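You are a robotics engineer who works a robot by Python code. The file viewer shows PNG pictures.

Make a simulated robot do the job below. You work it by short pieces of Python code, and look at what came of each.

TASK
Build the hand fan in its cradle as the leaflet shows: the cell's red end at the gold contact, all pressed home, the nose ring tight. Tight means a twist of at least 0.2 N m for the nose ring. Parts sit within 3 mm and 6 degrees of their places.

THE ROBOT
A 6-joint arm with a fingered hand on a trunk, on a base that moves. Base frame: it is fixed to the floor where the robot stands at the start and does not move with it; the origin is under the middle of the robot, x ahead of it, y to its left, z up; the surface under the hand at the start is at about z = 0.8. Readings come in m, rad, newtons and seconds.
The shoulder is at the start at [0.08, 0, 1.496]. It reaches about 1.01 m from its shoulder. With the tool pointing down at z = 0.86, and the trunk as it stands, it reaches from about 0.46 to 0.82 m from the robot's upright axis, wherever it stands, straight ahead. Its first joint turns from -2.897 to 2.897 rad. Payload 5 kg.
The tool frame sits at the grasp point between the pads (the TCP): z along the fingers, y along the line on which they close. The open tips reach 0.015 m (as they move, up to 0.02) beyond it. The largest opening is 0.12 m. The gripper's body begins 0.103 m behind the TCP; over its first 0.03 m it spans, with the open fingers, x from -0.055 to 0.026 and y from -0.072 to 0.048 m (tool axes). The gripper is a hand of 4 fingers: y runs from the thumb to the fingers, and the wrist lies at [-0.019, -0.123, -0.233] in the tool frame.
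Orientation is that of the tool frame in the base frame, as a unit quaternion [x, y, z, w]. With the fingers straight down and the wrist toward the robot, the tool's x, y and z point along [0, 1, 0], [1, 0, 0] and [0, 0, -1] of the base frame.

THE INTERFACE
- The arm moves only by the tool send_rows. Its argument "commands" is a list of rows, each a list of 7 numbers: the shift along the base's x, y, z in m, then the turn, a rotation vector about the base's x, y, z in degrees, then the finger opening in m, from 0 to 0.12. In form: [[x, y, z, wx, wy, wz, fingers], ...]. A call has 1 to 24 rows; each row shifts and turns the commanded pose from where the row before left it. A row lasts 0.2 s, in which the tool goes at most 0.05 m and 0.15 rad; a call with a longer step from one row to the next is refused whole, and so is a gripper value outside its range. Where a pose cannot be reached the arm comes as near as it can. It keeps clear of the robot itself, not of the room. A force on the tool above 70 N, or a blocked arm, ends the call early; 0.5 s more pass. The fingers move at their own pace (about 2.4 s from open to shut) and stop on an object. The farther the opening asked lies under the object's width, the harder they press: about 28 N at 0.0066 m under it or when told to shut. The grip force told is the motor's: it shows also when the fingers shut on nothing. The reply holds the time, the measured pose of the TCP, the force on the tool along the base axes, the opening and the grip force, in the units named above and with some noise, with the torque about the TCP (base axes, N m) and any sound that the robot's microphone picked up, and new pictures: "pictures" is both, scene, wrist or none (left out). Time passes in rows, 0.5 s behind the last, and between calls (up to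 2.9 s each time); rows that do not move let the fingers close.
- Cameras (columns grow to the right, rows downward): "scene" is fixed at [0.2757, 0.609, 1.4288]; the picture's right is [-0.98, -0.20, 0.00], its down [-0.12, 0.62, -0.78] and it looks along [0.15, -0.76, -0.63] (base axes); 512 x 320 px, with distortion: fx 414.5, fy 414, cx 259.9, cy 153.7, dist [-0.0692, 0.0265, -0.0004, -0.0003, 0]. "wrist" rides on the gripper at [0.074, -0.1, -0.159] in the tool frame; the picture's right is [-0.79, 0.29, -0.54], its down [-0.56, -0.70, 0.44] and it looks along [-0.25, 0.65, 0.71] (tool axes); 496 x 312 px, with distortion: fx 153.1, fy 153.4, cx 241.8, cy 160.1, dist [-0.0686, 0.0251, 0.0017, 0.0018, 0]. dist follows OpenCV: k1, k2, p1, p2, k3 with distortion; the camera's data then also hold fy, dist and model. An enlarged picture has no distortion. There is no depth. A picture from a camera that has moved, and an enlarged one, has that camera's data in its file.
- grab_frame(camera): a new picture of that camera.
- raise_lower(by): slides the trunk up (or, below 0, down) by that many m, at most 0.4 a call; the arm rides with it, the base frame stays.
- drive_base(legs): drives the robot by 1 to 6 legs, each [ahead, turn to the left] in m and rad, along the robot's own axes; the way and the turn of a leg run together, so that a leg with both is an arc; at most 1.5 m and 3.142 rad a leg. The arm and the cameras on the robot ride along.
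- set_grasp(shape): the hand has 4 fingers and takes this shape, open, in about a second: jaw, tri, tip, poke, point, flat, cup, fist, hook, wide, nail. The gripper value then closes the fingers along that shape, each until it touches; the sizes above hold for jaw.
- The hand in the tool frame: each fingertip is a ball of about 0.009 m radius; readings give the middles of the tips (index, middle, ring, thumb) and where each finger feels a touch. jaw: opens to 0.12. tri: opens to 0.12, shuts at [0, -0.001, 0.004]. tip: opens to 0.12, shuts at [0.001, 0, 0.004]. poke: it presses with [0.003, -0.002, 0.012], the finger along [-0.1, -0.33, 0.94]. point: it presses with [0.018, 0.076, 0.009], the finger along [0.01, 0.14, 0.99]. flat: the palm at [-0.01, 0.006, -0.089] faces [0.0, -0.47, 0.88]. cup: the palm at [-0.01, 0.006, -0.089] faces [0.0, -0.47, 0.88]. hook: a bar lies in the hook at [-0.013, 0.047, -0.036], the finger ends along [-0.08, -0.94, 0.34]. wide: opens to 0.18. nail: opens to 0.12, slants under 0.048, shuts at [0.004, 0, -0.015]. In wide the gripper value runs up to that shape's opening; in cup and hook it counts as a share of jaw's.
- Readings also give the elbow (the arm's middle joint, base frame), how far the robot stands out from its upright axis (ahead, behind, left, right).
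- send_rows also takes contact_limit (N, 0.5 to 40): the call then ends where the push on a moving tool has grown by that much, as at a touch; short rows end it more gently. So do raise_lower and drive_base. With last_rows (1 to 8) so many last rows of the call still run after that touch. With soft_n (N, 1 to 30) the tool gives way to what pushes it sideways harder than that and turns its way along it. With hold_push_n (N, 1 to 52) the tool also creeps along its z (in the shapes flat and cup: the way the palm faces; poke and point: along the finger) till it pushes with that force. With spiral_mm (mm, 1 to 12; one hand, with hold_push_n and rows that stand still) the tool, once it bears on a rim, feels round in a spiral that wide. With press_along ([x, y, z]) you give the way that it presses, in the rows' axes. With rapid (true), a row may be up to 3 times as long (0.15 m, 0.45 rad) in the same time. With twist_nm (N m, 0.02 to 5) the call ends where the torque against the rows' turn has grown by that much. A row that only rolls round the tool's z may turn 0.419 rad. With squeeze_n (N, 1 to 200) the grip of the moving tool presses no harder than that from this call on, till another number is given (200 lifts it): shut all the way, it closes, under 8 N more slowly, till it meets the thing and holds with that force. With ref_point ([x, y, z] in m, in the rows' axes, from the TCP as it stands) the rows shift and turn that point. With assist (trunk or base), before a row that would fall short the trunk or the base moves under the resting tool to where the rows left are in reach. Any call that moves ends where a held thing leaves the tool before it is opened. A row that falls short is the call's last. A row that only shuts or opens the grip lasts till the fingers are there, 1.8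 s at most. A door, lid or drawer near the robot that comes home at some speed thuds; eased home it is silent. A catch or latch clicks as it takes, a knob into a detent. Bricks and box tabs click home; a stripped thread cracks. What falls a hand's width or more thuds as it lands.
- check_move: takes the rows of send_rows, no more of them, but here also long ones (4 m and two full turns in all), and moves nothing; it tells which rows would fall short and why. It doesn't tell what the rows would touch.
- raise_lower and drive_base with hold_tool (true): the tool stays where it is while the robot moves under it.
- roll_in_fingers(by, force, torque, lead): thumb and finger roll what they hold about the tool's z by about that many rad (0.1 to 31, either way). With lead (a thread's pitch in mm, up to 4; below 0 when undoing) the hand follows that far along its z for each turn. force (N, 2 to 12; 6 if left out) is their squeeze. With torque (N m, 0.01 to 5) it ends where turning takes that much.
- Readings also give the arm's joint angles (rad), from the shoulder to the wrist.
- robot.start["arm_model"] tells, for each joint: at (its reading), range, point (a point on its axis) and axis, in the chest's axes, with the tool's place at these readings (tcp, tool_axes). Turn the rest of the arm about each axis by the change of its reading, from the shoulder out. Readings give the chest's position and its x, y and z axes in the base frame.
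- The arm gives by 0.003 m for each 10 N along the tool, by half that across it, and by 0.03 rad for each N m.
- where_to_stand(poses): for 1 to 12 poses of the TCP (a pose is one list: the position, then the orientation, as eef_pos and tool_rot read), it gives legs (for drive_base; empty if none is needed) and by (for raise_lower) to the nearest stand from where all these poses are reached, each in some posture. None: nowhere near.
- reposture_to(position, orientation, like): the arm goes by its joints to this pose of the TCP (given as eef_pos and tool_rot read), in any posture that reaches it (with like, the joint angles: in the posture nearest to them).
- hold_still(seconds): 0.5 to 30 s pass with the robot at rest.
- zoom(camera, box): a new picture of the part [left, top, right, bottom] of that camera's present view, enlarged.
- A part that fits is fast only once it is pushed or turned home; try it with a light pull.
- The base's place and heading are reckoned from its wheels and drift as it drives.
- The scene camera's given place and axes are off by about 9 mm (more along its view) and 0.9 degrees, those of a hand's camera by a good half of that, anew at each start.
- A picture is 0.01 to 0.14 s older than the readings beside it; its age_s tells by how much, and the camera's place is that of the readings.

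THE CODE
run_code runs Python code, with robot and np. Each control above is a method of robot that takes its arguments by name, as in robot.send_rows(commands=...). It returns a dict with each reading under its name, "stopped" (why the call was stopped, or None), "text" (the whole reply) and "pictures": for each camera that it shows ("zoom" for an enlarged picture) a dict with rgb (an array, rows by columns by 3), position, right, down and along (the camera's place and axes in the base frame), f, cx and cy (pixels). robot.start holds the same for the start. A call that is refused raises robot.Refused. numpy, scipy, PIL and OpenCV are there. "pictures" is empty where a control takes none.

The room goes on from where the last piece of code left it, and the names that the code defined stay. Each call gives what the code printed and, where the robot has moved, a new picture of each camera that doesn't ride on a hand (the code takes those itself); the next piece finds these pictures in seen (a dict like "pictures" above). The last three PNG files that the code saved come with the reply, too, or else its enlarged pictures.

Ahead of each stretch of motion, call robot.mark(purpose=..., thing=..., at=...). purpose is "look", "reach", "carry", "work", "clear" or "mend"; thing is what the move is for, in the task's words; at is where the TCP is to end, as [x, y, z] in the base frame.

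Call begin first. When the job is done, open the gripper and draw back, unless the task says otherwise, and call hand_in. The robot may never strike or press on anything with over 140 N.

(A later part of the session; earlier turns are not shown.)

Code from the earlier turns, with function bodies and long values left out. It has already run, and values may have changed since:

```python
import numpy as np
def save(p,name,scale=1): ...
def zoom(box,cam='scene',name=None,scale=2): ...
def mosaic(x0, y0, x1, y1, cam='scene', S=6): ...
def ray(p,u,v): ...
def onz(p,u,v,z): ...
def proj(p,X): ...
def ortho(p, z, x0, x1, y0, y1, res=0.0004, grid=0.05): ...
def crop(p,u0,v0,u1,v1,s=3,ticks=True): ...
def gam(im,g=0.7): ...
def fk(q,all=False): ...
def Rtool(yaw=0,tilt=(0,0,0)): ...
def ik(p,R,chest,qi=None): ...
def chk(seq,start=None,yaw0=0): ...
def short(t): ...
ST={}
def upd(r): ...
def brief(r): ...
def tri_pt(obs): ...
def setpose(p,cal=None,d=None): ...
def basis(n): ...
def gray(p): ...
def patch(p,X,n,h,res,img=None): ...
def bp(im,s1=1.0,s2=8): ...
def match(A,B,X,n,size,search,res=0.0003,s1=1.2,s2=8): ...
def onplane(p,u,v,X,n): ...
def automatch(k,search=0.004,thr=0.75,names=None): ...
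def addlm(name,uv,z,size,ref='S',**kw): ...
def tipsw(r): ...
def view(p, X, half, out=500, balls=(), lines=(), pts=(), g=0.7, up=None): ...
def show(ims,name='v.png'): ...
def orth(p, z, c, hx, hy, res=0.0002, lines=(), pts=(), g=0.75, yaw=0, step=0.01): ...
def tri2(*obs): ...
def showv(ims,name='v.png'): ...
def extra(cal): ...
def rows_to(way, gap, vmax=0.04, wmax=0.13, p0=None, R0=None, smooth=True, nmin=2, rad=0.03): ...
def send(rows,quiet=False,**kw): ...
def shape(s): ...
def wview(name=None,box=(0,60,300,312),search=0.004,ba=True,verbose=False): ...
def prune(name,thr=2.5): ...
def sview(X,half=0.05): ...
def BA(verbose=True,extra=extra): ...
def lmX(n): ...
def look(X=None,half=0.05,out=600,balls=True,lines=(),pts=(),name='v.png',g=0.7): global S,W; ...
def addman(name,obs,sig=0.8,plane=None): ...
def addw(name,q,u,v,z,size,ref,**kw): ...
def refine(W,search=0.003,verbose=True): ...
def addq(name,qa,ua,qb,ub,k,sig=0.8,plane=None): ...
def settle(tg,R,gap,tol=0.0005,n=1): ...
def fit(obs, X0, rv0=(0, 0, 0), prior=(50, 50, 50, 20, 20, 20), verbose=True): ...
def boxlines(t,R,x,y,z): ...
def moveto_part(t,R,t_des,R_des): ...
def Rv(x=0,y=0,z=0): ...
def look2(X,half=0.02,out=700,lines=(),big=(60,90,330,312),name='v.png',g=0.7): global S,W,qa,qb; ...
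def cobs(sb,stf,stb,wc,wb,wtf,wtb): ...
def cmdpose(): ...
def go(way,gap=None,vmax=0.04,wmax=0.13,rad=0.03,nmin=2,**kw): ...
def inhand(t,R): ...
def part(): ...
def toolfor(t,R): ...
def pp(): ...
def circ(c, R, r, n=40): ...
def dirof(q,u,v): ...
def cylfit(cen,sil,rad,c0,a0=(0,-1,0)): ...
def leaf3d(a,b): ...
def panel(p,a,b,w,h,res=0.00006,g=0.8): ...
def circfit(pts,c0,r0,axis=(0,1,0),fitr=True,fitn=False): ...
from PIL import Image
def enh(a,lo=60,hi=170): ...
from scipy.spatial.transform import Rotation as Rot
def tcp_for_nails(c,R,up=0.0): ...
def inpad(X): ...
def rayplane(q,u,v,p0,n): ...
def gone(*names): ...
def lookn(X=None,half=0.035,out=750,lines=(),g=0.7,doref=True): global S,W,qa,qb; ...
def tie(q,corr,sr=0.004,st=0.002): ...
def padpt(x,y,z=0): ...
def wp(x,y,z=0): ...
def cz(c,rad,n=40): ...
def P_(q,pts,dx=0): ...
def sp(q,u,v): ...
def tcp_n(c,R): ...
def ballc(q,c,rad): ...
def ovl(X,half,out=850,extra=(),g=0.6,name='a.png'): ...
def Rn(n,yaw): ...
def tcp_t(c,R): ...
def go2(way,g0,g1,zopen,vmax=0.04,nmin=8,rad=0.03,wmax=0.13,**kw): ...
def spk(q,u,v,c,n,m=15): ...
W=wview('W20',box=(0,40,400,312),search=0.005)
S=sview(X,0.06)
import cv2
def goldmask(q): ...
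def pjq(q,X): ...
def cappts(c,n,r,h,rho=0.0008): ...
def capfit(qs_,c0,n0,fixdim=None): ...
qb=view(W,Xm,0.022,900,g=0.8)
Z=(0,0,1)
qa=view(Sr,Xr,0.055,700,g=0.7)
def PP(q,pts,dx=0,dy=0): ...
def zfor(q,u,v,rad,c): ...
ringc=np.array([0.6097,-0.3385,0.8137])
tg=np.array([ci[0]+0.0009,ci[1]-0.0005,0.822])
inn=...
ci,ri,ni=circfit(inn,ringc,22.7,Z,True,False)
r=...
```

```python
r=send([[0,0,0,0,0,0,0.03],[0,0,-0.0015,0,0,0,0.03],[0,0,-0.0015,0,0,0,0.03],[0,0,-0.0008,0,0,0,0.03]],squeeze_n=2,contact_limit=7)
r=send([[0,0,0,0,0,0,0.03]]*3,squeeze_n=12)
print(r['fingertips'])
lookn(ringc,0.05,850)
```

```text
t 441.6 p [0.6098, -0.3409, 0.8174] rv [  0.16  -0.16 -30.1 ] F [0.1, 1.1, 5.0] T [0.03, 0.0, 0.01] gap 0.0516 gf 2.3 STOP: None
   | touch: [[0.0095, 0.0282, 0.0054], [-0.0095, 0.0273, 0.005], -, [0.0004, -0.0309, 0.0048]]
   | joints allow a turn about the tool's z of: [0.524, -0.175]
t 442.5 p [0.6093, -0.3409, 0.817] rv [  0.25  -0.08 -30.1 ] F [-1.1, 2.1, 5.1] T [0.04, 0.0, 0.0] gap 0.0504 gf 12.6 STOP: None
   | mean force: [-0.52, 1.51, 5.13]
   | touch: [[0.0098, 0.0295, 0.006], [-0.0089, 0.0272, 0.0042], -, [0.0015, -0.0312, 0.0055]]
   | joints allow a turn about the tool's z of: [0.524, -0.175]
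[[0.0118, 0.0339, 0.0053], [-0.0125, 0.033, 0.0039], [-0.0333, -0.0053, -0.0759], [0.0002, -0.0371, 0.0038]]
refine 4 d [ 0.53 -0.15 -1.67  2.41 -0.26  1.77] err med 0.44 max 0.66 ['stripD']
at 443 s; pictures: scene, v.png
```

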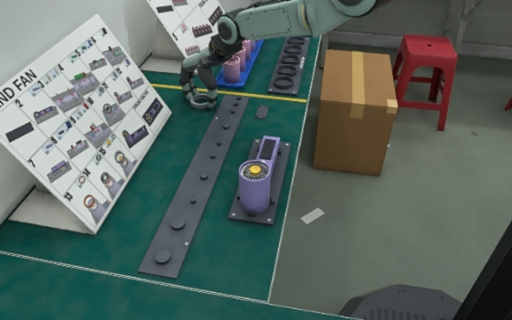

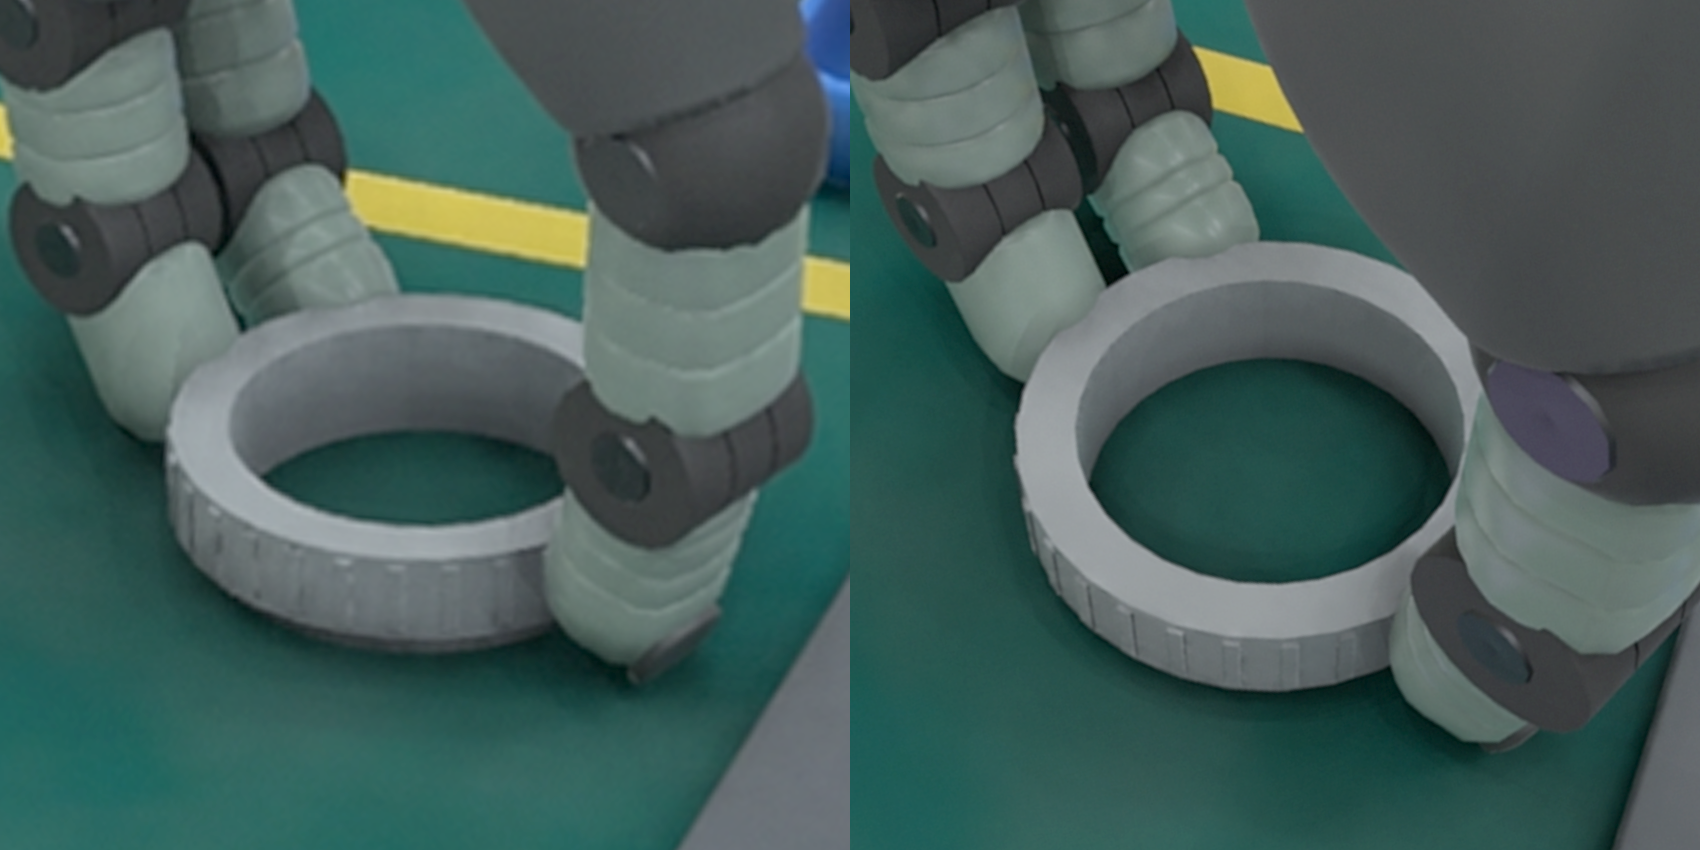

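```python
barc=np.array([0.3884,0.008,0.8941])
robot.mark(purpose='carry',thing='nose ring',at=[barc[0],barc[1],0.909])
r=send([[0,0,0.004,0,0,0,0.03],[0,0,0.007,0,0,0,0.03],[0,0,0.012,0,0,0,0.03]],squeeze_n=12)
print(r['fingertips'])
lookn(ST['p']-[0,0,0.005],0.05,850)
p0,R0=cmdpose()
for y0 in (90,75):
    rows=[[-0.02,0.02,0.1,0,0,0,0.03],[*(np.array([barc[0],barc[1],0.94])-p0-[-0.02,0.02,0.1]),0,0,y0+30,0.03],[0,0,-0.033,0,0,0,0.03]]+[[0,0,0,0,0,-15,0.03]]*12
    print(y0,robot.check_move(commands=rows)['text'])
```

```text
t 443.5 p [0.6088, -0.3416, 0.8343] rv [  0.25   0.08 -30.15] F [0.1, 0.4, 0.0] T [-0.01, -0.01, 0.0] gap 0.0503 gf 11.8 STOP: None
   | touch: [[0.0086, 0.0274, 0.0042], [-0.0089, 0.027, 0.004], -, [0.0003, -0.0288, 0.0038]]
   | joints allow a turn about the tool's z of: [0.698, -0.349]
[[0.0118, 0.0339, 0.0053], [-0.0116, 0.034, 0.0033], [-0.0327, -0.0057, -0.0766], [0.0002, -0.0371, 0.0038]]
refine 5 d [0.01 0.14 0.18 1.33 1.27 1.9 ] err med 0.22 max 1.35 ['stripD']
90 every row is in reach
fingertips at the last pose, as now bent (base frame): [[0.4, -0.026, 0.903], [0.377, -0.026, 0.904], [0.356, 0.013, 0.985], [0.389, 0.045, 0.904]]
75 would fall short: row 15 (row 15: joint 5 at its end (1 is at the shoulder); short by 0.002 m and 0.157 rad; the last pose is in reach with the trunk moved by 0.05 m; with assist the robot looks for a place from which the rows are in reach)
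fingertips at the last pose, as now bent (base frame): [[0.391, -0.027, 0.903], [0.369, -0.021, 0.904], [0.358, 0.022, 0.985], [0.399, 0.044, 0.904]]
at 443 s; pictures: scene, v.png
```

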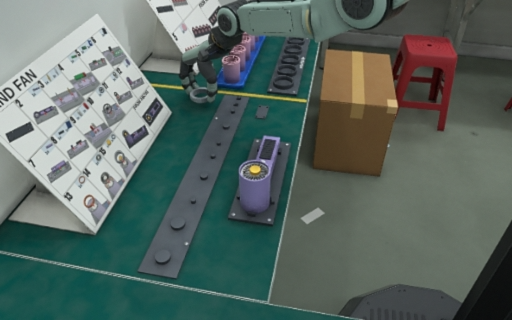

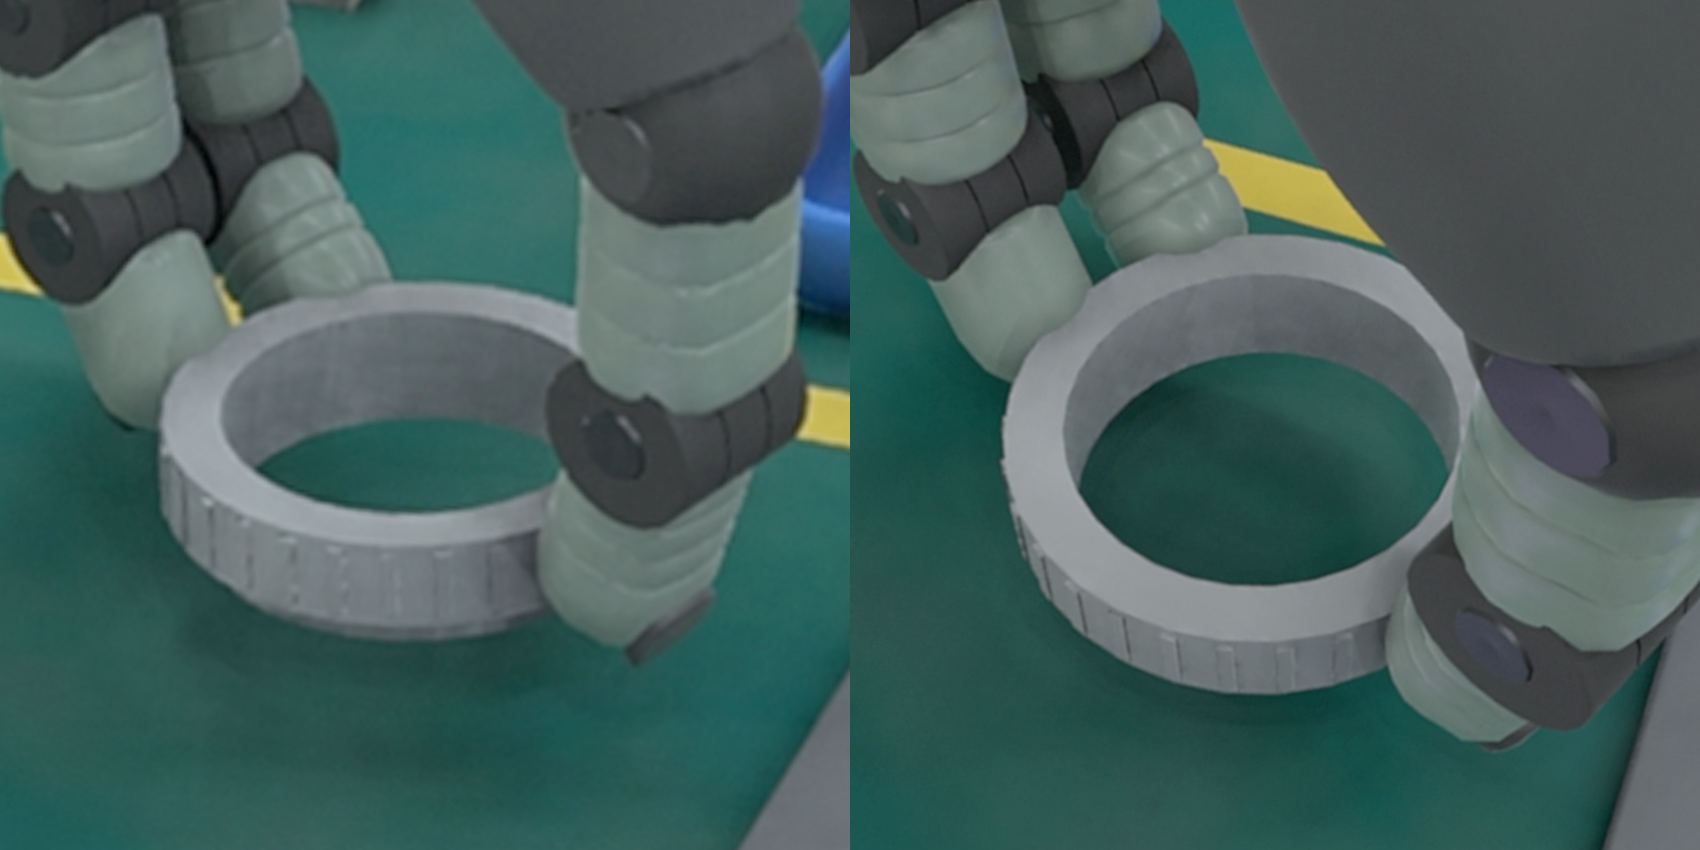

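```python
inn=P_(qa,[(221,412),(280,340),(418,311),(555,341),(280,483),(418,515),(545,488)])+P_(qb,[(1063,428),(1120,317),(1261,274),(1402,318),(1459,430),(1402,540),(1261,585),(1120,540)],850)
ci,ri,ni=circfit(inn,ST['p']-[0,0,0.003],22.7,Z,False,True)
print('in tool',(ST['R'].T@(ci-ST['p'])).round(4))
inhand(ci,np.eye(3))
pT,RT=toolfor(barc+[0,0,0.015+0.009],Rv(0,0,110))
print(pT)
r=go([[0.60,-0.33,0.90],[0.50,-0.17,0.955],([pT[0]+0.01,pT[1]-0.015,0.95],RT),pT+[0,0,0.012],pT],gap=0.03,vmax=0.035,wmax=0.13,rad=0.05,squeeze_n=12)
print(r['joint angles'] if 'joint angles' in r else '', r['fingertips'])
lookn(barc+[0,0,0.012],0.05,850)
```

```text
circ [ 0.6096 -0.3398  0.8321] r 22.70 n [-0.012  0.017  1.   ] sd [0.08 0.14 0.12 0.   0.35 0.24] rms 0.29
in tool [ 0.0019 -0.0002  0.0022]
[0.3903 0.0079 0.9203]
t 447.6 p [0.3902, 0.0087, 0.9211] rv [ 0.09 -0.09 79.9 ] F [-0.1, 0.5, 0.5] T [0.0, -0.01, -0.02] gap 0.0501 gf 12.3 STOP: None
   | touch: [[0.0089, 0.0276, 0.0052], [-0.0092, 0.029, 0.0038], -, [-0.0001, -0.0288, 0.0037]]
   | joints allow a turn about the tool's z of: [2.967, -0.175]
[0.281, 0.119, 0.0, 1.735, 0.674, -1.855, -1.477] [[0.0118, 0.0339, 0.0053], [-0.0116, 0.034, 0.0033], [-0.0327, -0.0057, -0.0766], [0.0003, -0.0369, 0.003]]
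refine 19 d [ 0.92  0.34 -0.31 -0.9   1.76  0.22] err med 0.37 max 1.40 ['crC', 'mat5', 'c_s2', 'c_k2']
at 448 s; pictures: scene, v.png
```

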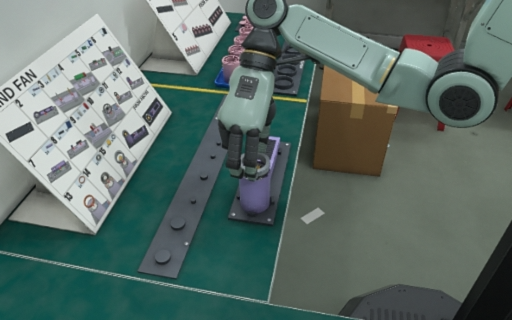

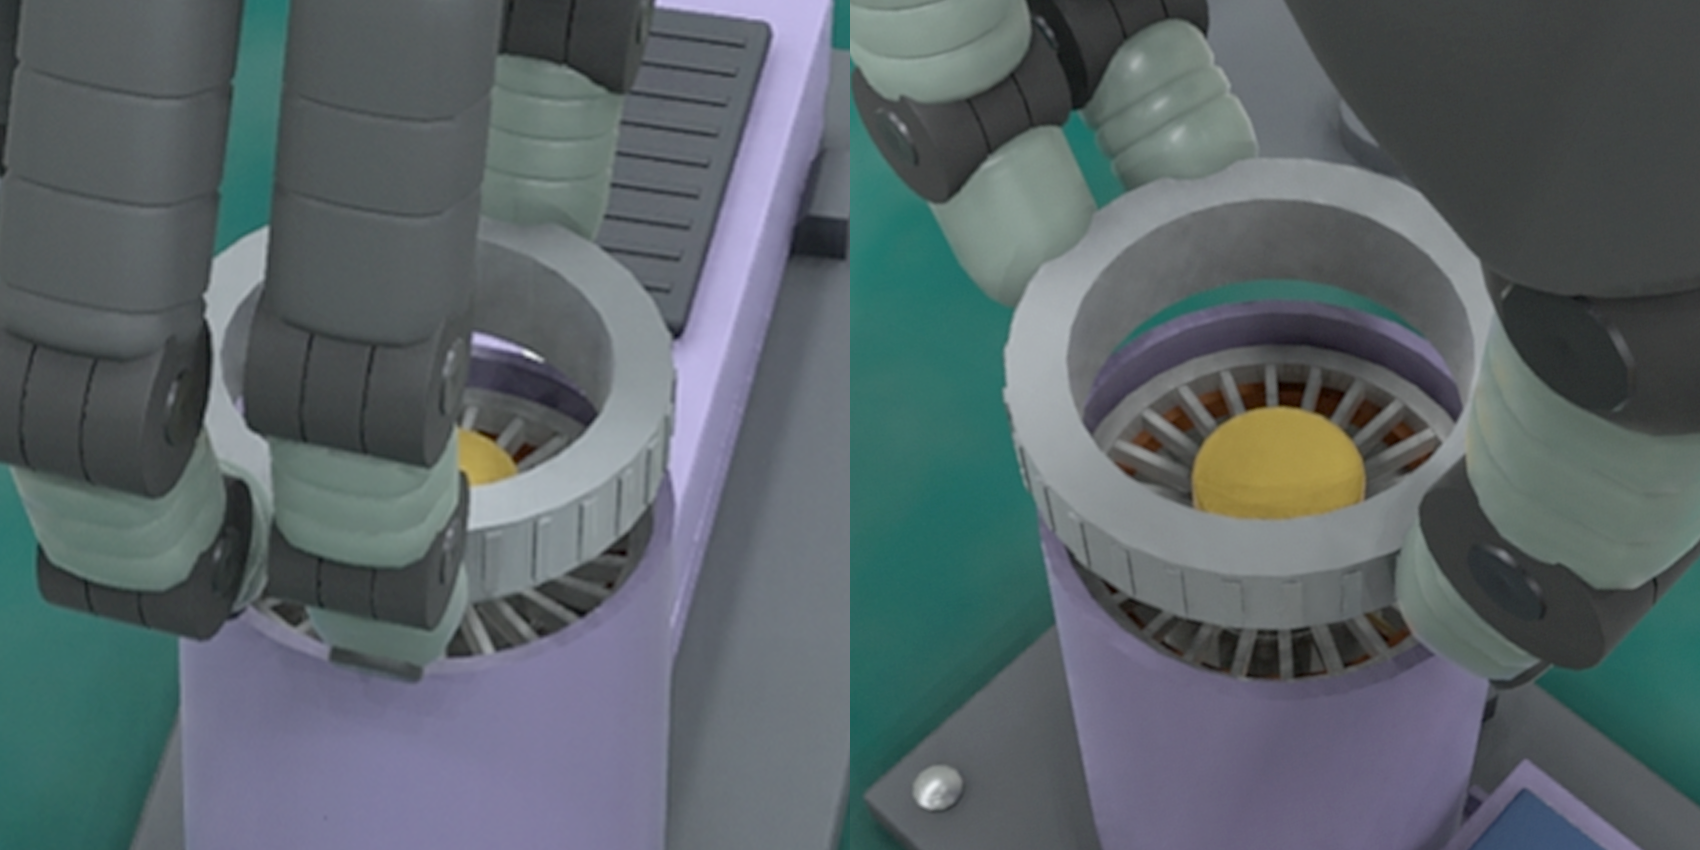

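```python
inn=P_(qa,[(222,358),(240,300),(490,252),(560,287),(600,330),(614,372),(595,425),(540,465),(470,486),(235,415)])+P_(qb,[(1067,360),(1090,290),(1160,228),(1272,198),(1380,226),(1450,285),(1475,355),(1450,440),(1380,497),(1272,520),(1160,497),(1090,435)],850)
ci,ri,ni=circfit(inn,barc+[0,0,0.024],22.7,Z,False,True)
rim=P_(qa,[(460,660),(520,650),(590,612),(635,565),(652,520),(300,648),(262,622),(480,360),(540,372),(580,400)])+P_(qb,[(1068,552),(1100,600),(1160,648),(1220,672),(1290,680),(1350,670),(1410,645),(1100,392),(1160,347),(1220,323),(1280,316),(1350,326),(1410,355),(1450,395)],850)
cb_,rb,nb=circfit(rim,barc,27.3,Z,True,False)
ims=[]
for p in (S,W):
    ims.append(view(p,barc+[0,0,0.012],0.045,850,lines=[cz(cb_,rb*1e-3),cz(cb_,0.0298),cz(ci,0.0227),cz(ci-[0,0,0.015],0.0227),cz(ci,0.0299)])['rgb'])
Image.fromarray(np.hstack(ims).astype(np.uint8)).save('a.png')
```

```text
circ [0.3894 0.0098 0.9173] r 22.70 n [-0.046 -0.016  0.999] sd [0.05 0.05 0.06 0.   0.37 0.32] rms 0.35
circ [0.3889 0.0079 0.8932] r 27.26 n [0. 0. 1.] sd [0.06 0.05 0.05 0.03 0.   0.  ] rms 0.49
at 448 s; pictures: a.png
```

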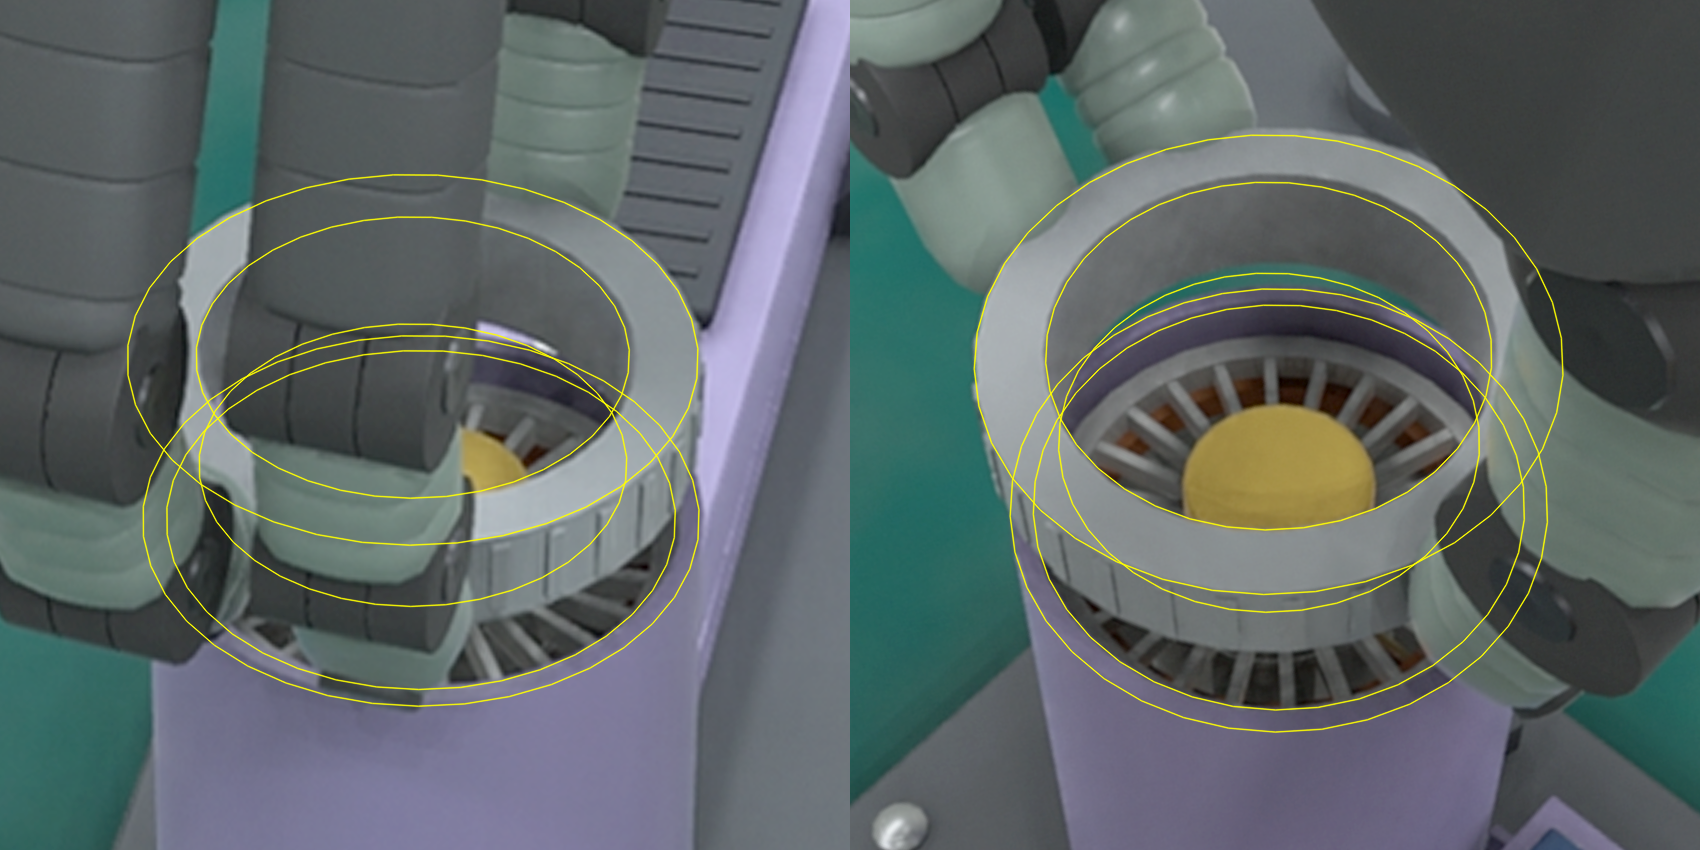

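```python
Rr=Rot.from_rotvec([0.017,-0.035,0]).as_matrix()
inhand(ci,Rr)
pT,RT=toolfor(cb_+[0,0,0.015+0.002],np.eye(3))
print(pT-ST['p'])
r=go([(pT,RT)],gap=0.03,nmin=3,squeeze_n=12,contact_limit=3)
lookn(barc+[0,0,0.008],0.04,850)
```

```text
[-0.0003 -0.0018 -0.0072]
t 448.5 p [0.3895, 0.0075, 0.914] rv [ 0.88  2.46 79.89] F [-0.5, 0.0, -0.8] T [0.02, 0.04, 0.0] gap 0.0501 gf 11.9 STOP: None
   | touch: [[0.0091, 0.0285, 0.0044], [-0.0092, 0.0276, 0.0043], -, [0.0004, -0.0286, 0.0043]]
   | joints allow a turn about the tool's z of: [2.967, -0.175]
refine 16 d [ 1.29  0.38 -0.02 -1.01  0.62  0.01] err med 0.45 max 1.18 ['crC', 'mat5', 'c_s2', 'c_k2']
at 449 s; pictures: scene, v.png
```

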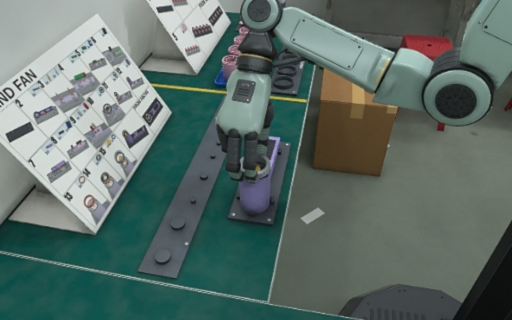

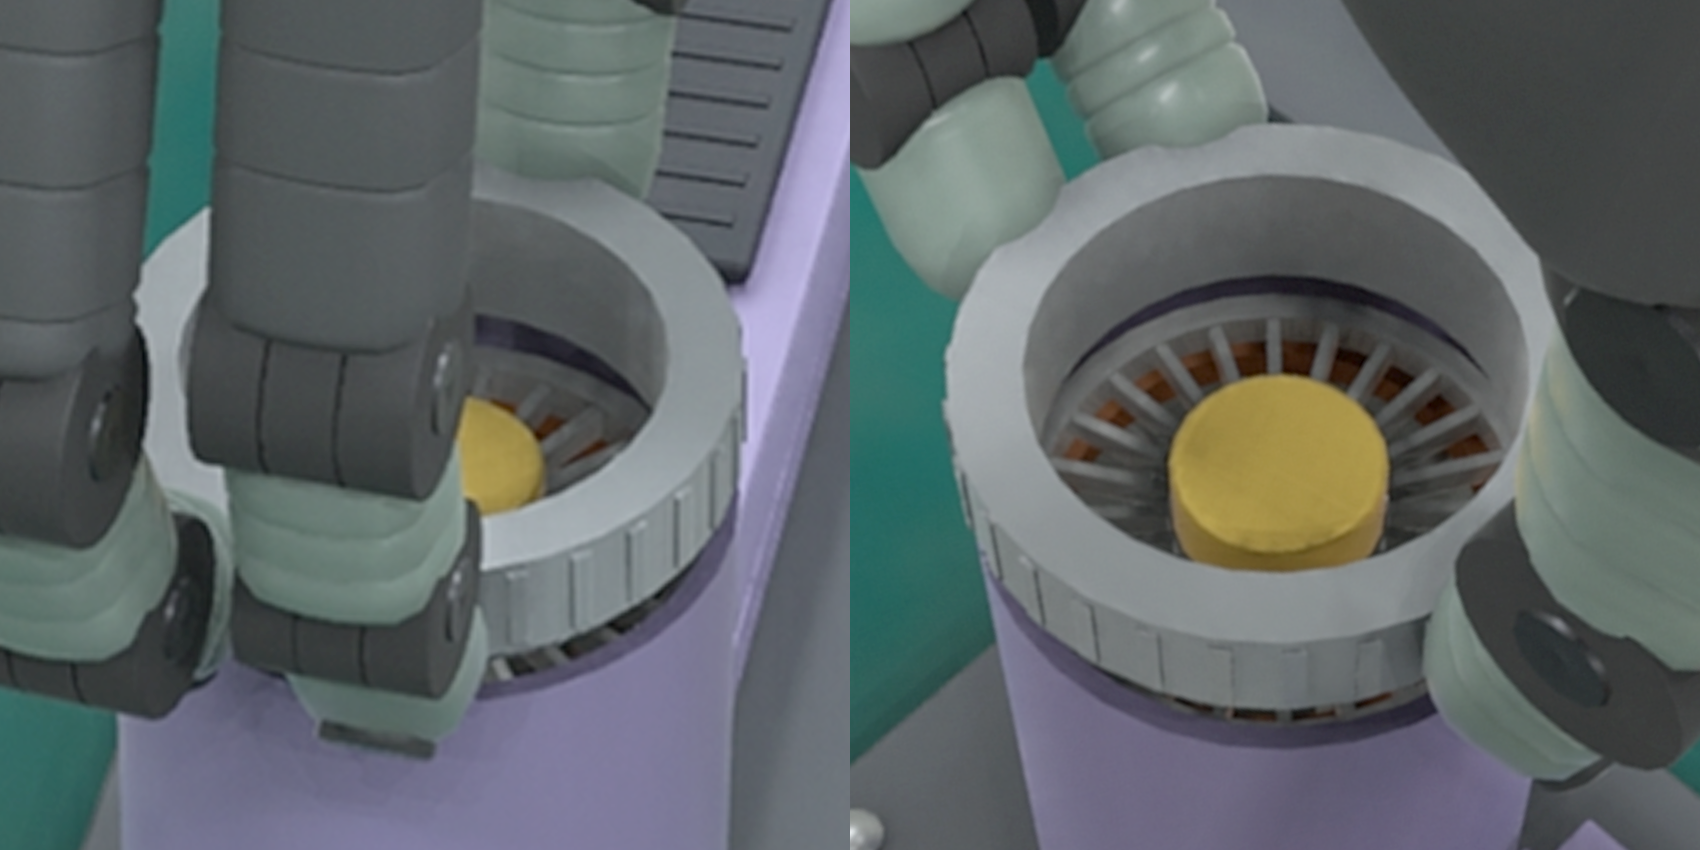

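```python
inn=P_(qa,[(180,350),(480,200),(560,222),(630,272),(665,345),(650,420),(590,480),(500,511)])+P_(qb,[(1024,370),(1050,290),(1130,215),(1275,174),(1400,203),(1490,275),(1527,365),(1495,470),(1410,545),(1275,573),(1140,543),(1055,465)],850)
ci,ri,ni=circfit(inn,barc+[0,0,0.017],22.7,Z,False,True)
rim=P_(qa,[(490,698),(560,683),(640,645),(700,590),(730,530)])+P_(qb,[(995,595),(1030,650),(1100,705),(1180,735),(1275,748),(1360,738),(1430,712)],850)
cb2,rb,nb=circfit(rim,barc,29.8,Z,False,False)
capp=P_(qb,[(1170,465),(1200,403),(1278,375),(1358,403),(1388,465),(1358,528),(1278,552),(1200,526)],850)+P_(qa,[(470,397),(515,418),(542,465),(520,500)])
cc2,_,_=circfit(capp,barc+[0,0,0.003],10.2,Z,True,False)
```

```text
circ [0.3886 0.0084 0.9113] r 22.70 n [-0.008  0.022  1.   ] sd [0.05 0.05 0.06 0.   0.42 0.32] rms 0.24
circ [0.3886 0.008  0.8942] r 29.80 n [-0.  0.  1.] sd [0.09 0.08 0.12 0.   0.   0.  ] rms 0.17
circ [0.3882 0.0073 0.8968] r 10.39 n [ 0. -0.  1.] sd [0.07 0.06 0.09 0.05 0.   0.  ] rms 0.16
at 449 s; pictures: none, as the robot has not moved
```

```python
r=send([[0.0001,-0.0001,-0.002,-0.2,0,0,0.03],[0.0001,-0.0001,-0.002,-0.2,0,0,0.03],[0,0,-0.0015,0,0,0,0.03],[0,0,-0.0015,0,0,0,0.03],[0,0,-0.0015,0,0,0,0.03]],squeeze_n=12,contact_limit=3.5)
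lookn(barc+[0,0,0.008],0.04,850)
```

```text
t 449.7 p [0.3914, 0.0067, 0.9114] rv [ 0.53  2.46 79.89] F [0.1, -0.3, 1.4] T [0.15, -0.01, 0.02] gap 0.0505 gf 11.9 STOP: stopped in row 3: the force on the tool changed by as much as was asked; the commanded pose now lies on the row's line, as far along as the tool got
   | touch: [[0.0096, 0.0277, 0.0049], [-0.0081, 0.0269, 0.004], -, [0.0005, -0.0293, 0.0025]]
   | joints allow a turn about the tool's z of: [2.967, -0.349]
   | stopped in row 3: the force on the tool changed by as much as was asked; the commanded pose now lies on the row's line, as far along as the tool got
refine 15 d [-0.28  0.96  0.05 -0.9   2.09 -0.23] err med 0.41 max 1.04 ['crC', 'mat5', 'c_s2', 'c_k2']
at 450 s; pictures: scene, v.png
```

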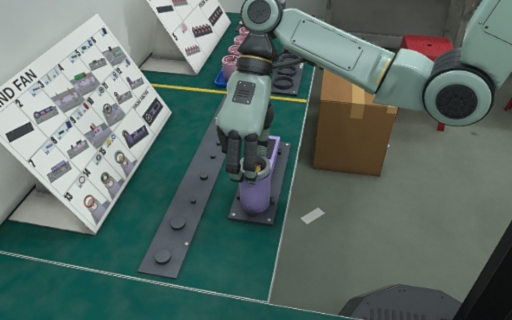

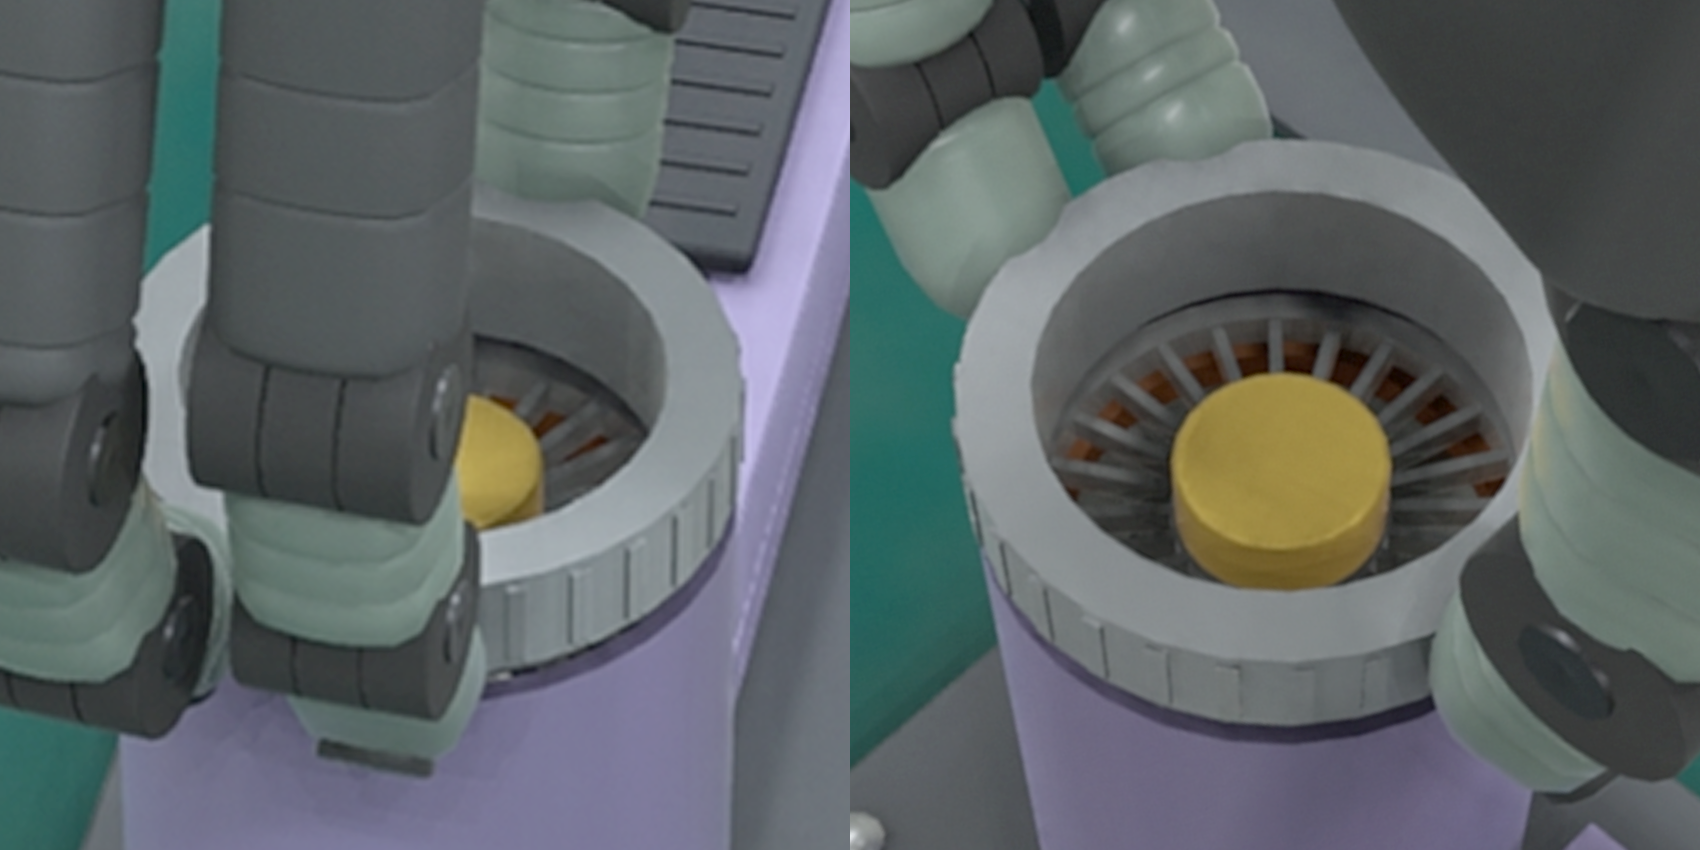

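```python
inn=P_(qa,[(179,370),(480,222),(560,243),(630,292),(665,370),(648,440),(590,500),(490,531)])+P_(qb,[(1031,385),(1057,305),(1135,232),(1282,190),(1405,219),(1495,290),(1533,385),(1502,487),(1415,562),(1282,590),(1145,560),(1062,482)],850)
ci,ri,ni=circfit(inn,barc+[0,0,0.015],22.7,Z,False,True)
rim=P_(qa,[(490,698),(560,684),(640,646),(700,590),(730,530)])+P_(qb,[(995,590),(1030,645),(1100,700),(1180,731),(1278,743),(1360,734),(1430,710)],850)
cb2,rb,nb=circfit(rim,barc,29.8,Z,False,False)
print(ST['r']['text'])
```

```text
circ [0.3889 0.008  0.9087] r 22.70 n [-0.027  0.012  1.   ] sd [0.05 0.05 0.06 0.   0.43 0.32] rms 0.34
circ [0.3888 0.0083 0.8942] r 29.80 n [-0.  0.  1.] sd [0.09 0.08 0.12 0.   0.   0.  ] rms 0.11
time_s: 449.7
eef_pos: [0.3914, 0.0067, 0.9114]
tool_rot: [0.088, 0.996, -0.011, -0.017]
force: [0.1, -0.3, 1.4]
ft_torque: [0.15, -0.01, 0.02]
finger_gap: 0.0505
grasp_force: 11.9
shape: tri
fingertips: [[0.0118, 0.0339, 0.0053], [-0.0115, 0.0329, 0.0042], [-0.0327, -0.0057, -0.0766], [-0.0001, -0.0368, 0.0037]]
touch: [[0.0096, 0.0277, 0.0049], [-0.0081, 0.0269, 0.004], -, [0.0005, -0.0293, 0.0025]]
joint angles: [0.267, 0.133, 0.0, 1.695, 0.644, -1.855, -1.47]
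elbow: [0.0694, -0.0224, 1.0974]
joints allow a turn about the tool's z of: [2.967, -0.349]
trunk travel left (down, up): [-0.775, 0.065]
robot x, y, heading: [-0.1, -0.0028, 0.002]
stands out: [0.555, 0.296, 0.338, 0.338]
chest position: [-0.0994, 0.0001, 1.4954]
chest axes: [[1.0, 0.0022, 0.0001], [-0.0022, 1.0, 0.0001], [-0.0001, -0.0001, 1.0]]
stopped in row 3: the force on the tool changed by as much as was asked; the commanded pose now lies on the row's line, as far along as the tool got
at 450 s; pictures: none, as the robot has not moved
```

```python
robot.mark(purpose='work',thing='nose ring',at=[0.389,0.008,0.908])
ref=[-0.0018,0.001,-0.002]
r=send([[0,0,0,0,0,-4,0.03]]+[[0,0,0,0,0,-8,0.03]]*6,squeeze_n=12,hold_push_n=4,twist_nm=0.15,ref_point=ref,press_along=[0,0,-1])
print(r['text'])
lookn(barc+[0,0,0.008],0.04,850)
```

```text
t 451.6 p [0.3893, 0.0058, 0.9099] rv [ 1.64  1.8  27.99] F [-0.2, -0.3, 4.7] T [0.08, -0.13, 0.05] gap 0.0505 gf 12.4 STOP: None
   | touch: [[0.0092, 0.028, 0.0051], [-0.0084, 0.0277, 0.0038], -, [-0.0005, -0.0287, 0.0029]]
   | joints allow a turn about the tool's z of: [2.094, -1.222]
time_s: 451.6
eef_pos: [0.3893, 0.0058, 0.9099]
tool_rot: [0.515, 0.857, -0.001, -0.021]
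force: [-0.2, -0.3, 4.7]
ft_torque: [0.08, -0.13, 0.05]
finger_gap: 0.0505
grasp_force: 12.4
shape: tri
fingertips: [[0.0118, 0.0344, 0.005], [-0.0113, 0.0329, 0.0042], [-0.0327, -0.0057, -0.0766], [-0.0003, -0.0375, 0.0032]]
touch: [[0.0092, 0.028, 0.0051], [-0.0084, 0.0277, 0.0038], -, [-0.0005, -0.0287, 0.0029]]
joint angles: [0.23, -0.12, 0.0, 1.974, 0.424, -1.391, -0.682]
elbow: [-0.0304, 0.005, 1.0879]
joints allow a turn about the tool's z of: [2.094, -1.222]
trunk travel left (down, up): [-0.775, 0.065]
robot x, y, heading: [-0.1, -0.0028, 0.002]
stands out: [0.57, 0.296, 0.338, 0.338]
chest position: [-0.0995, 0.0004, 1.4954]
chest axes: [[1.0, 0.0022, 0.0002], [-0.0022, 1.0, -0.0001], [-0.0002, 0.0001, 1.0]]
refine 47 d [ 0.76  0.38 -0.05 -2.2  -1.12  0.45] err med 0.16 max 1.39 ['stripB', 'crA', 'crC', 'mat16', 'mat17', 'c_s1', 'c_s2', 'c_k1', 'c_k2']
at 452 s; pictures: scene, v.png
```

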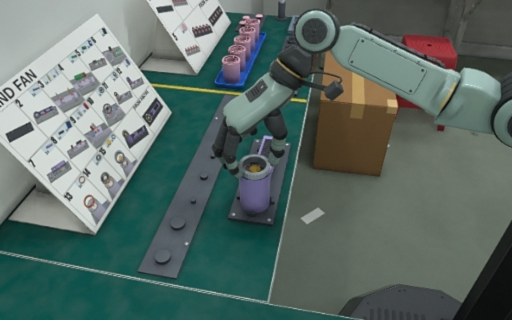

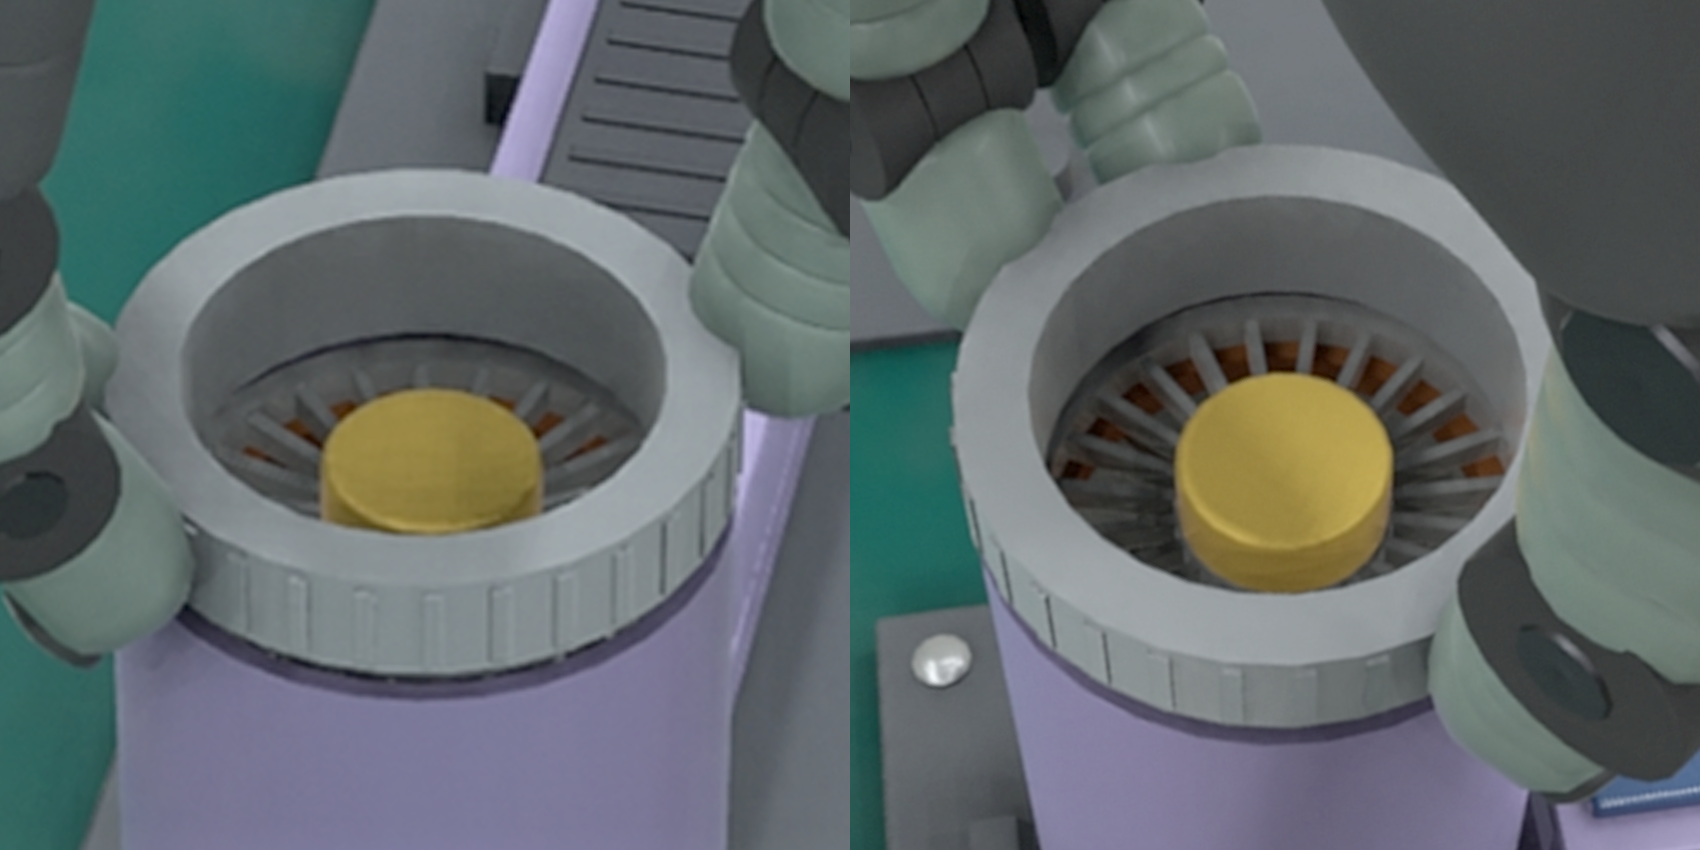

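```python
def ringpose(show=True):
    # fit the ring's top inner edge automatically in S and W
    from scipy.optimize import minimize
    c=ST.get('ringc',np.array([0.3888,0.008,0.908])).copy()
    for it in range(2):
        pts=[]
        for q in (qa,qb):
            im=cv2.GaussianBlur(q['raw'].astype(np.float32),(0,0),1.2); g=im.mean(2)
            for t in np.linspace(0,2*np.pi,72,endpoint=False):
                rr=np.linspace(0.0205,0.0252,48); Pn=c+np.outer(rr,[np.cos(t),np.sin(t),0]); uv=proj(q,Pn).astype(np.float32)
                pr=cv2.remap(g,uv[None,:,0],uv[None,:,1],cv2.INTER_LINEAR)[0]
                col=cv2.remap(im,uv[None,-6:,0],uv[None,-6:,1],cv2.INTER_LINEAR)[0].mean(0)
                if col.mean()<135 or col[1]-col[2]>7 or abs(col[0]-col[1])>16: continue
                d=np.gradient(pr); k=int(np.argmax(d))
                if 2<k<45 and d[k]>2.0: pts.append((q,uv[k,0],uv[k,1]))
        c,_,n=circfit(pts,c,22.7,Z,False,True) if it==1 else quiet_fit(pts,c)
    ST['ringc']=c; print(len(pts),'pts'); return c,n
import io,contextlib
def quiet_fit(pts,c):
    with contextlib.redirect_stdout(io.StringIO()): return circfit(pts,c,22.7,Z,False,True)
ringpose()
ref=(ST['ringc']-ST['p']); ref=[float(np.clip(ref[0],-0.002,0.002)),float(np.clip(ref[1],-0.002,0.002)),-0.002]; print(ref)
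r=send([[0,0,0,0,0,-6,0.03]]+[[0,0,0,0,0,-11,0.03]]*9+[[0,0,0,0,0,-5,0.03]],squeeze_n=12,hold_push_n=4,twist_nm=0.15,ref_point=ref,press_along=[0,0,-1])
lookn(barc+[0,0,0.008],0.04,850)
ringpose()
```

```text
circ [0.3886 0.0078 0.9086] r 22.70 n [-0.005  0.006  1.   ] sd [0.03 0.03 0.04 0.   0.15 0.11] rms 0.09
114 pts
[-0.000689280120705904, 0.002, -0.002]
t 454.3 p [0.3863, 0.0074, 0.9104] rv [  2.83  -0.71 -82.07] F [0.6, -0.9, 4.8] T [-0.2, -0.01, 0.03] gap 0.0485 gf 12.5 STOP: None
   | touch: [[0.0099, 0.0281, 0.0045], [-0.0093, 0.0278, 0.0048], -, [0.0004, -0.029, 0.0045]]
   | joints allow a turn about the tool's z of: [0.175, -3.142]
refine 17 d [-0.6   0.93 -0.29  1.88 -1.01  0.16] err med 0.96 max 2.70 ['stripC', 'stripD', 'crA', 'crC', 'mat4', 'mat5', 'mat6', 'mat7', 'mat9', 'mat11', 'mat14', 'c_s2', 'c_k1', 'c_k2']
circ [0.3882 0.0084 0.9078] r 22.70 n [-0.004  0.016  1.   ] sd [0.02 0.06 0.07 0.   0.19 0.17] rms 0.28
103 pts
at 454 s; pictures: scene, v.png
```

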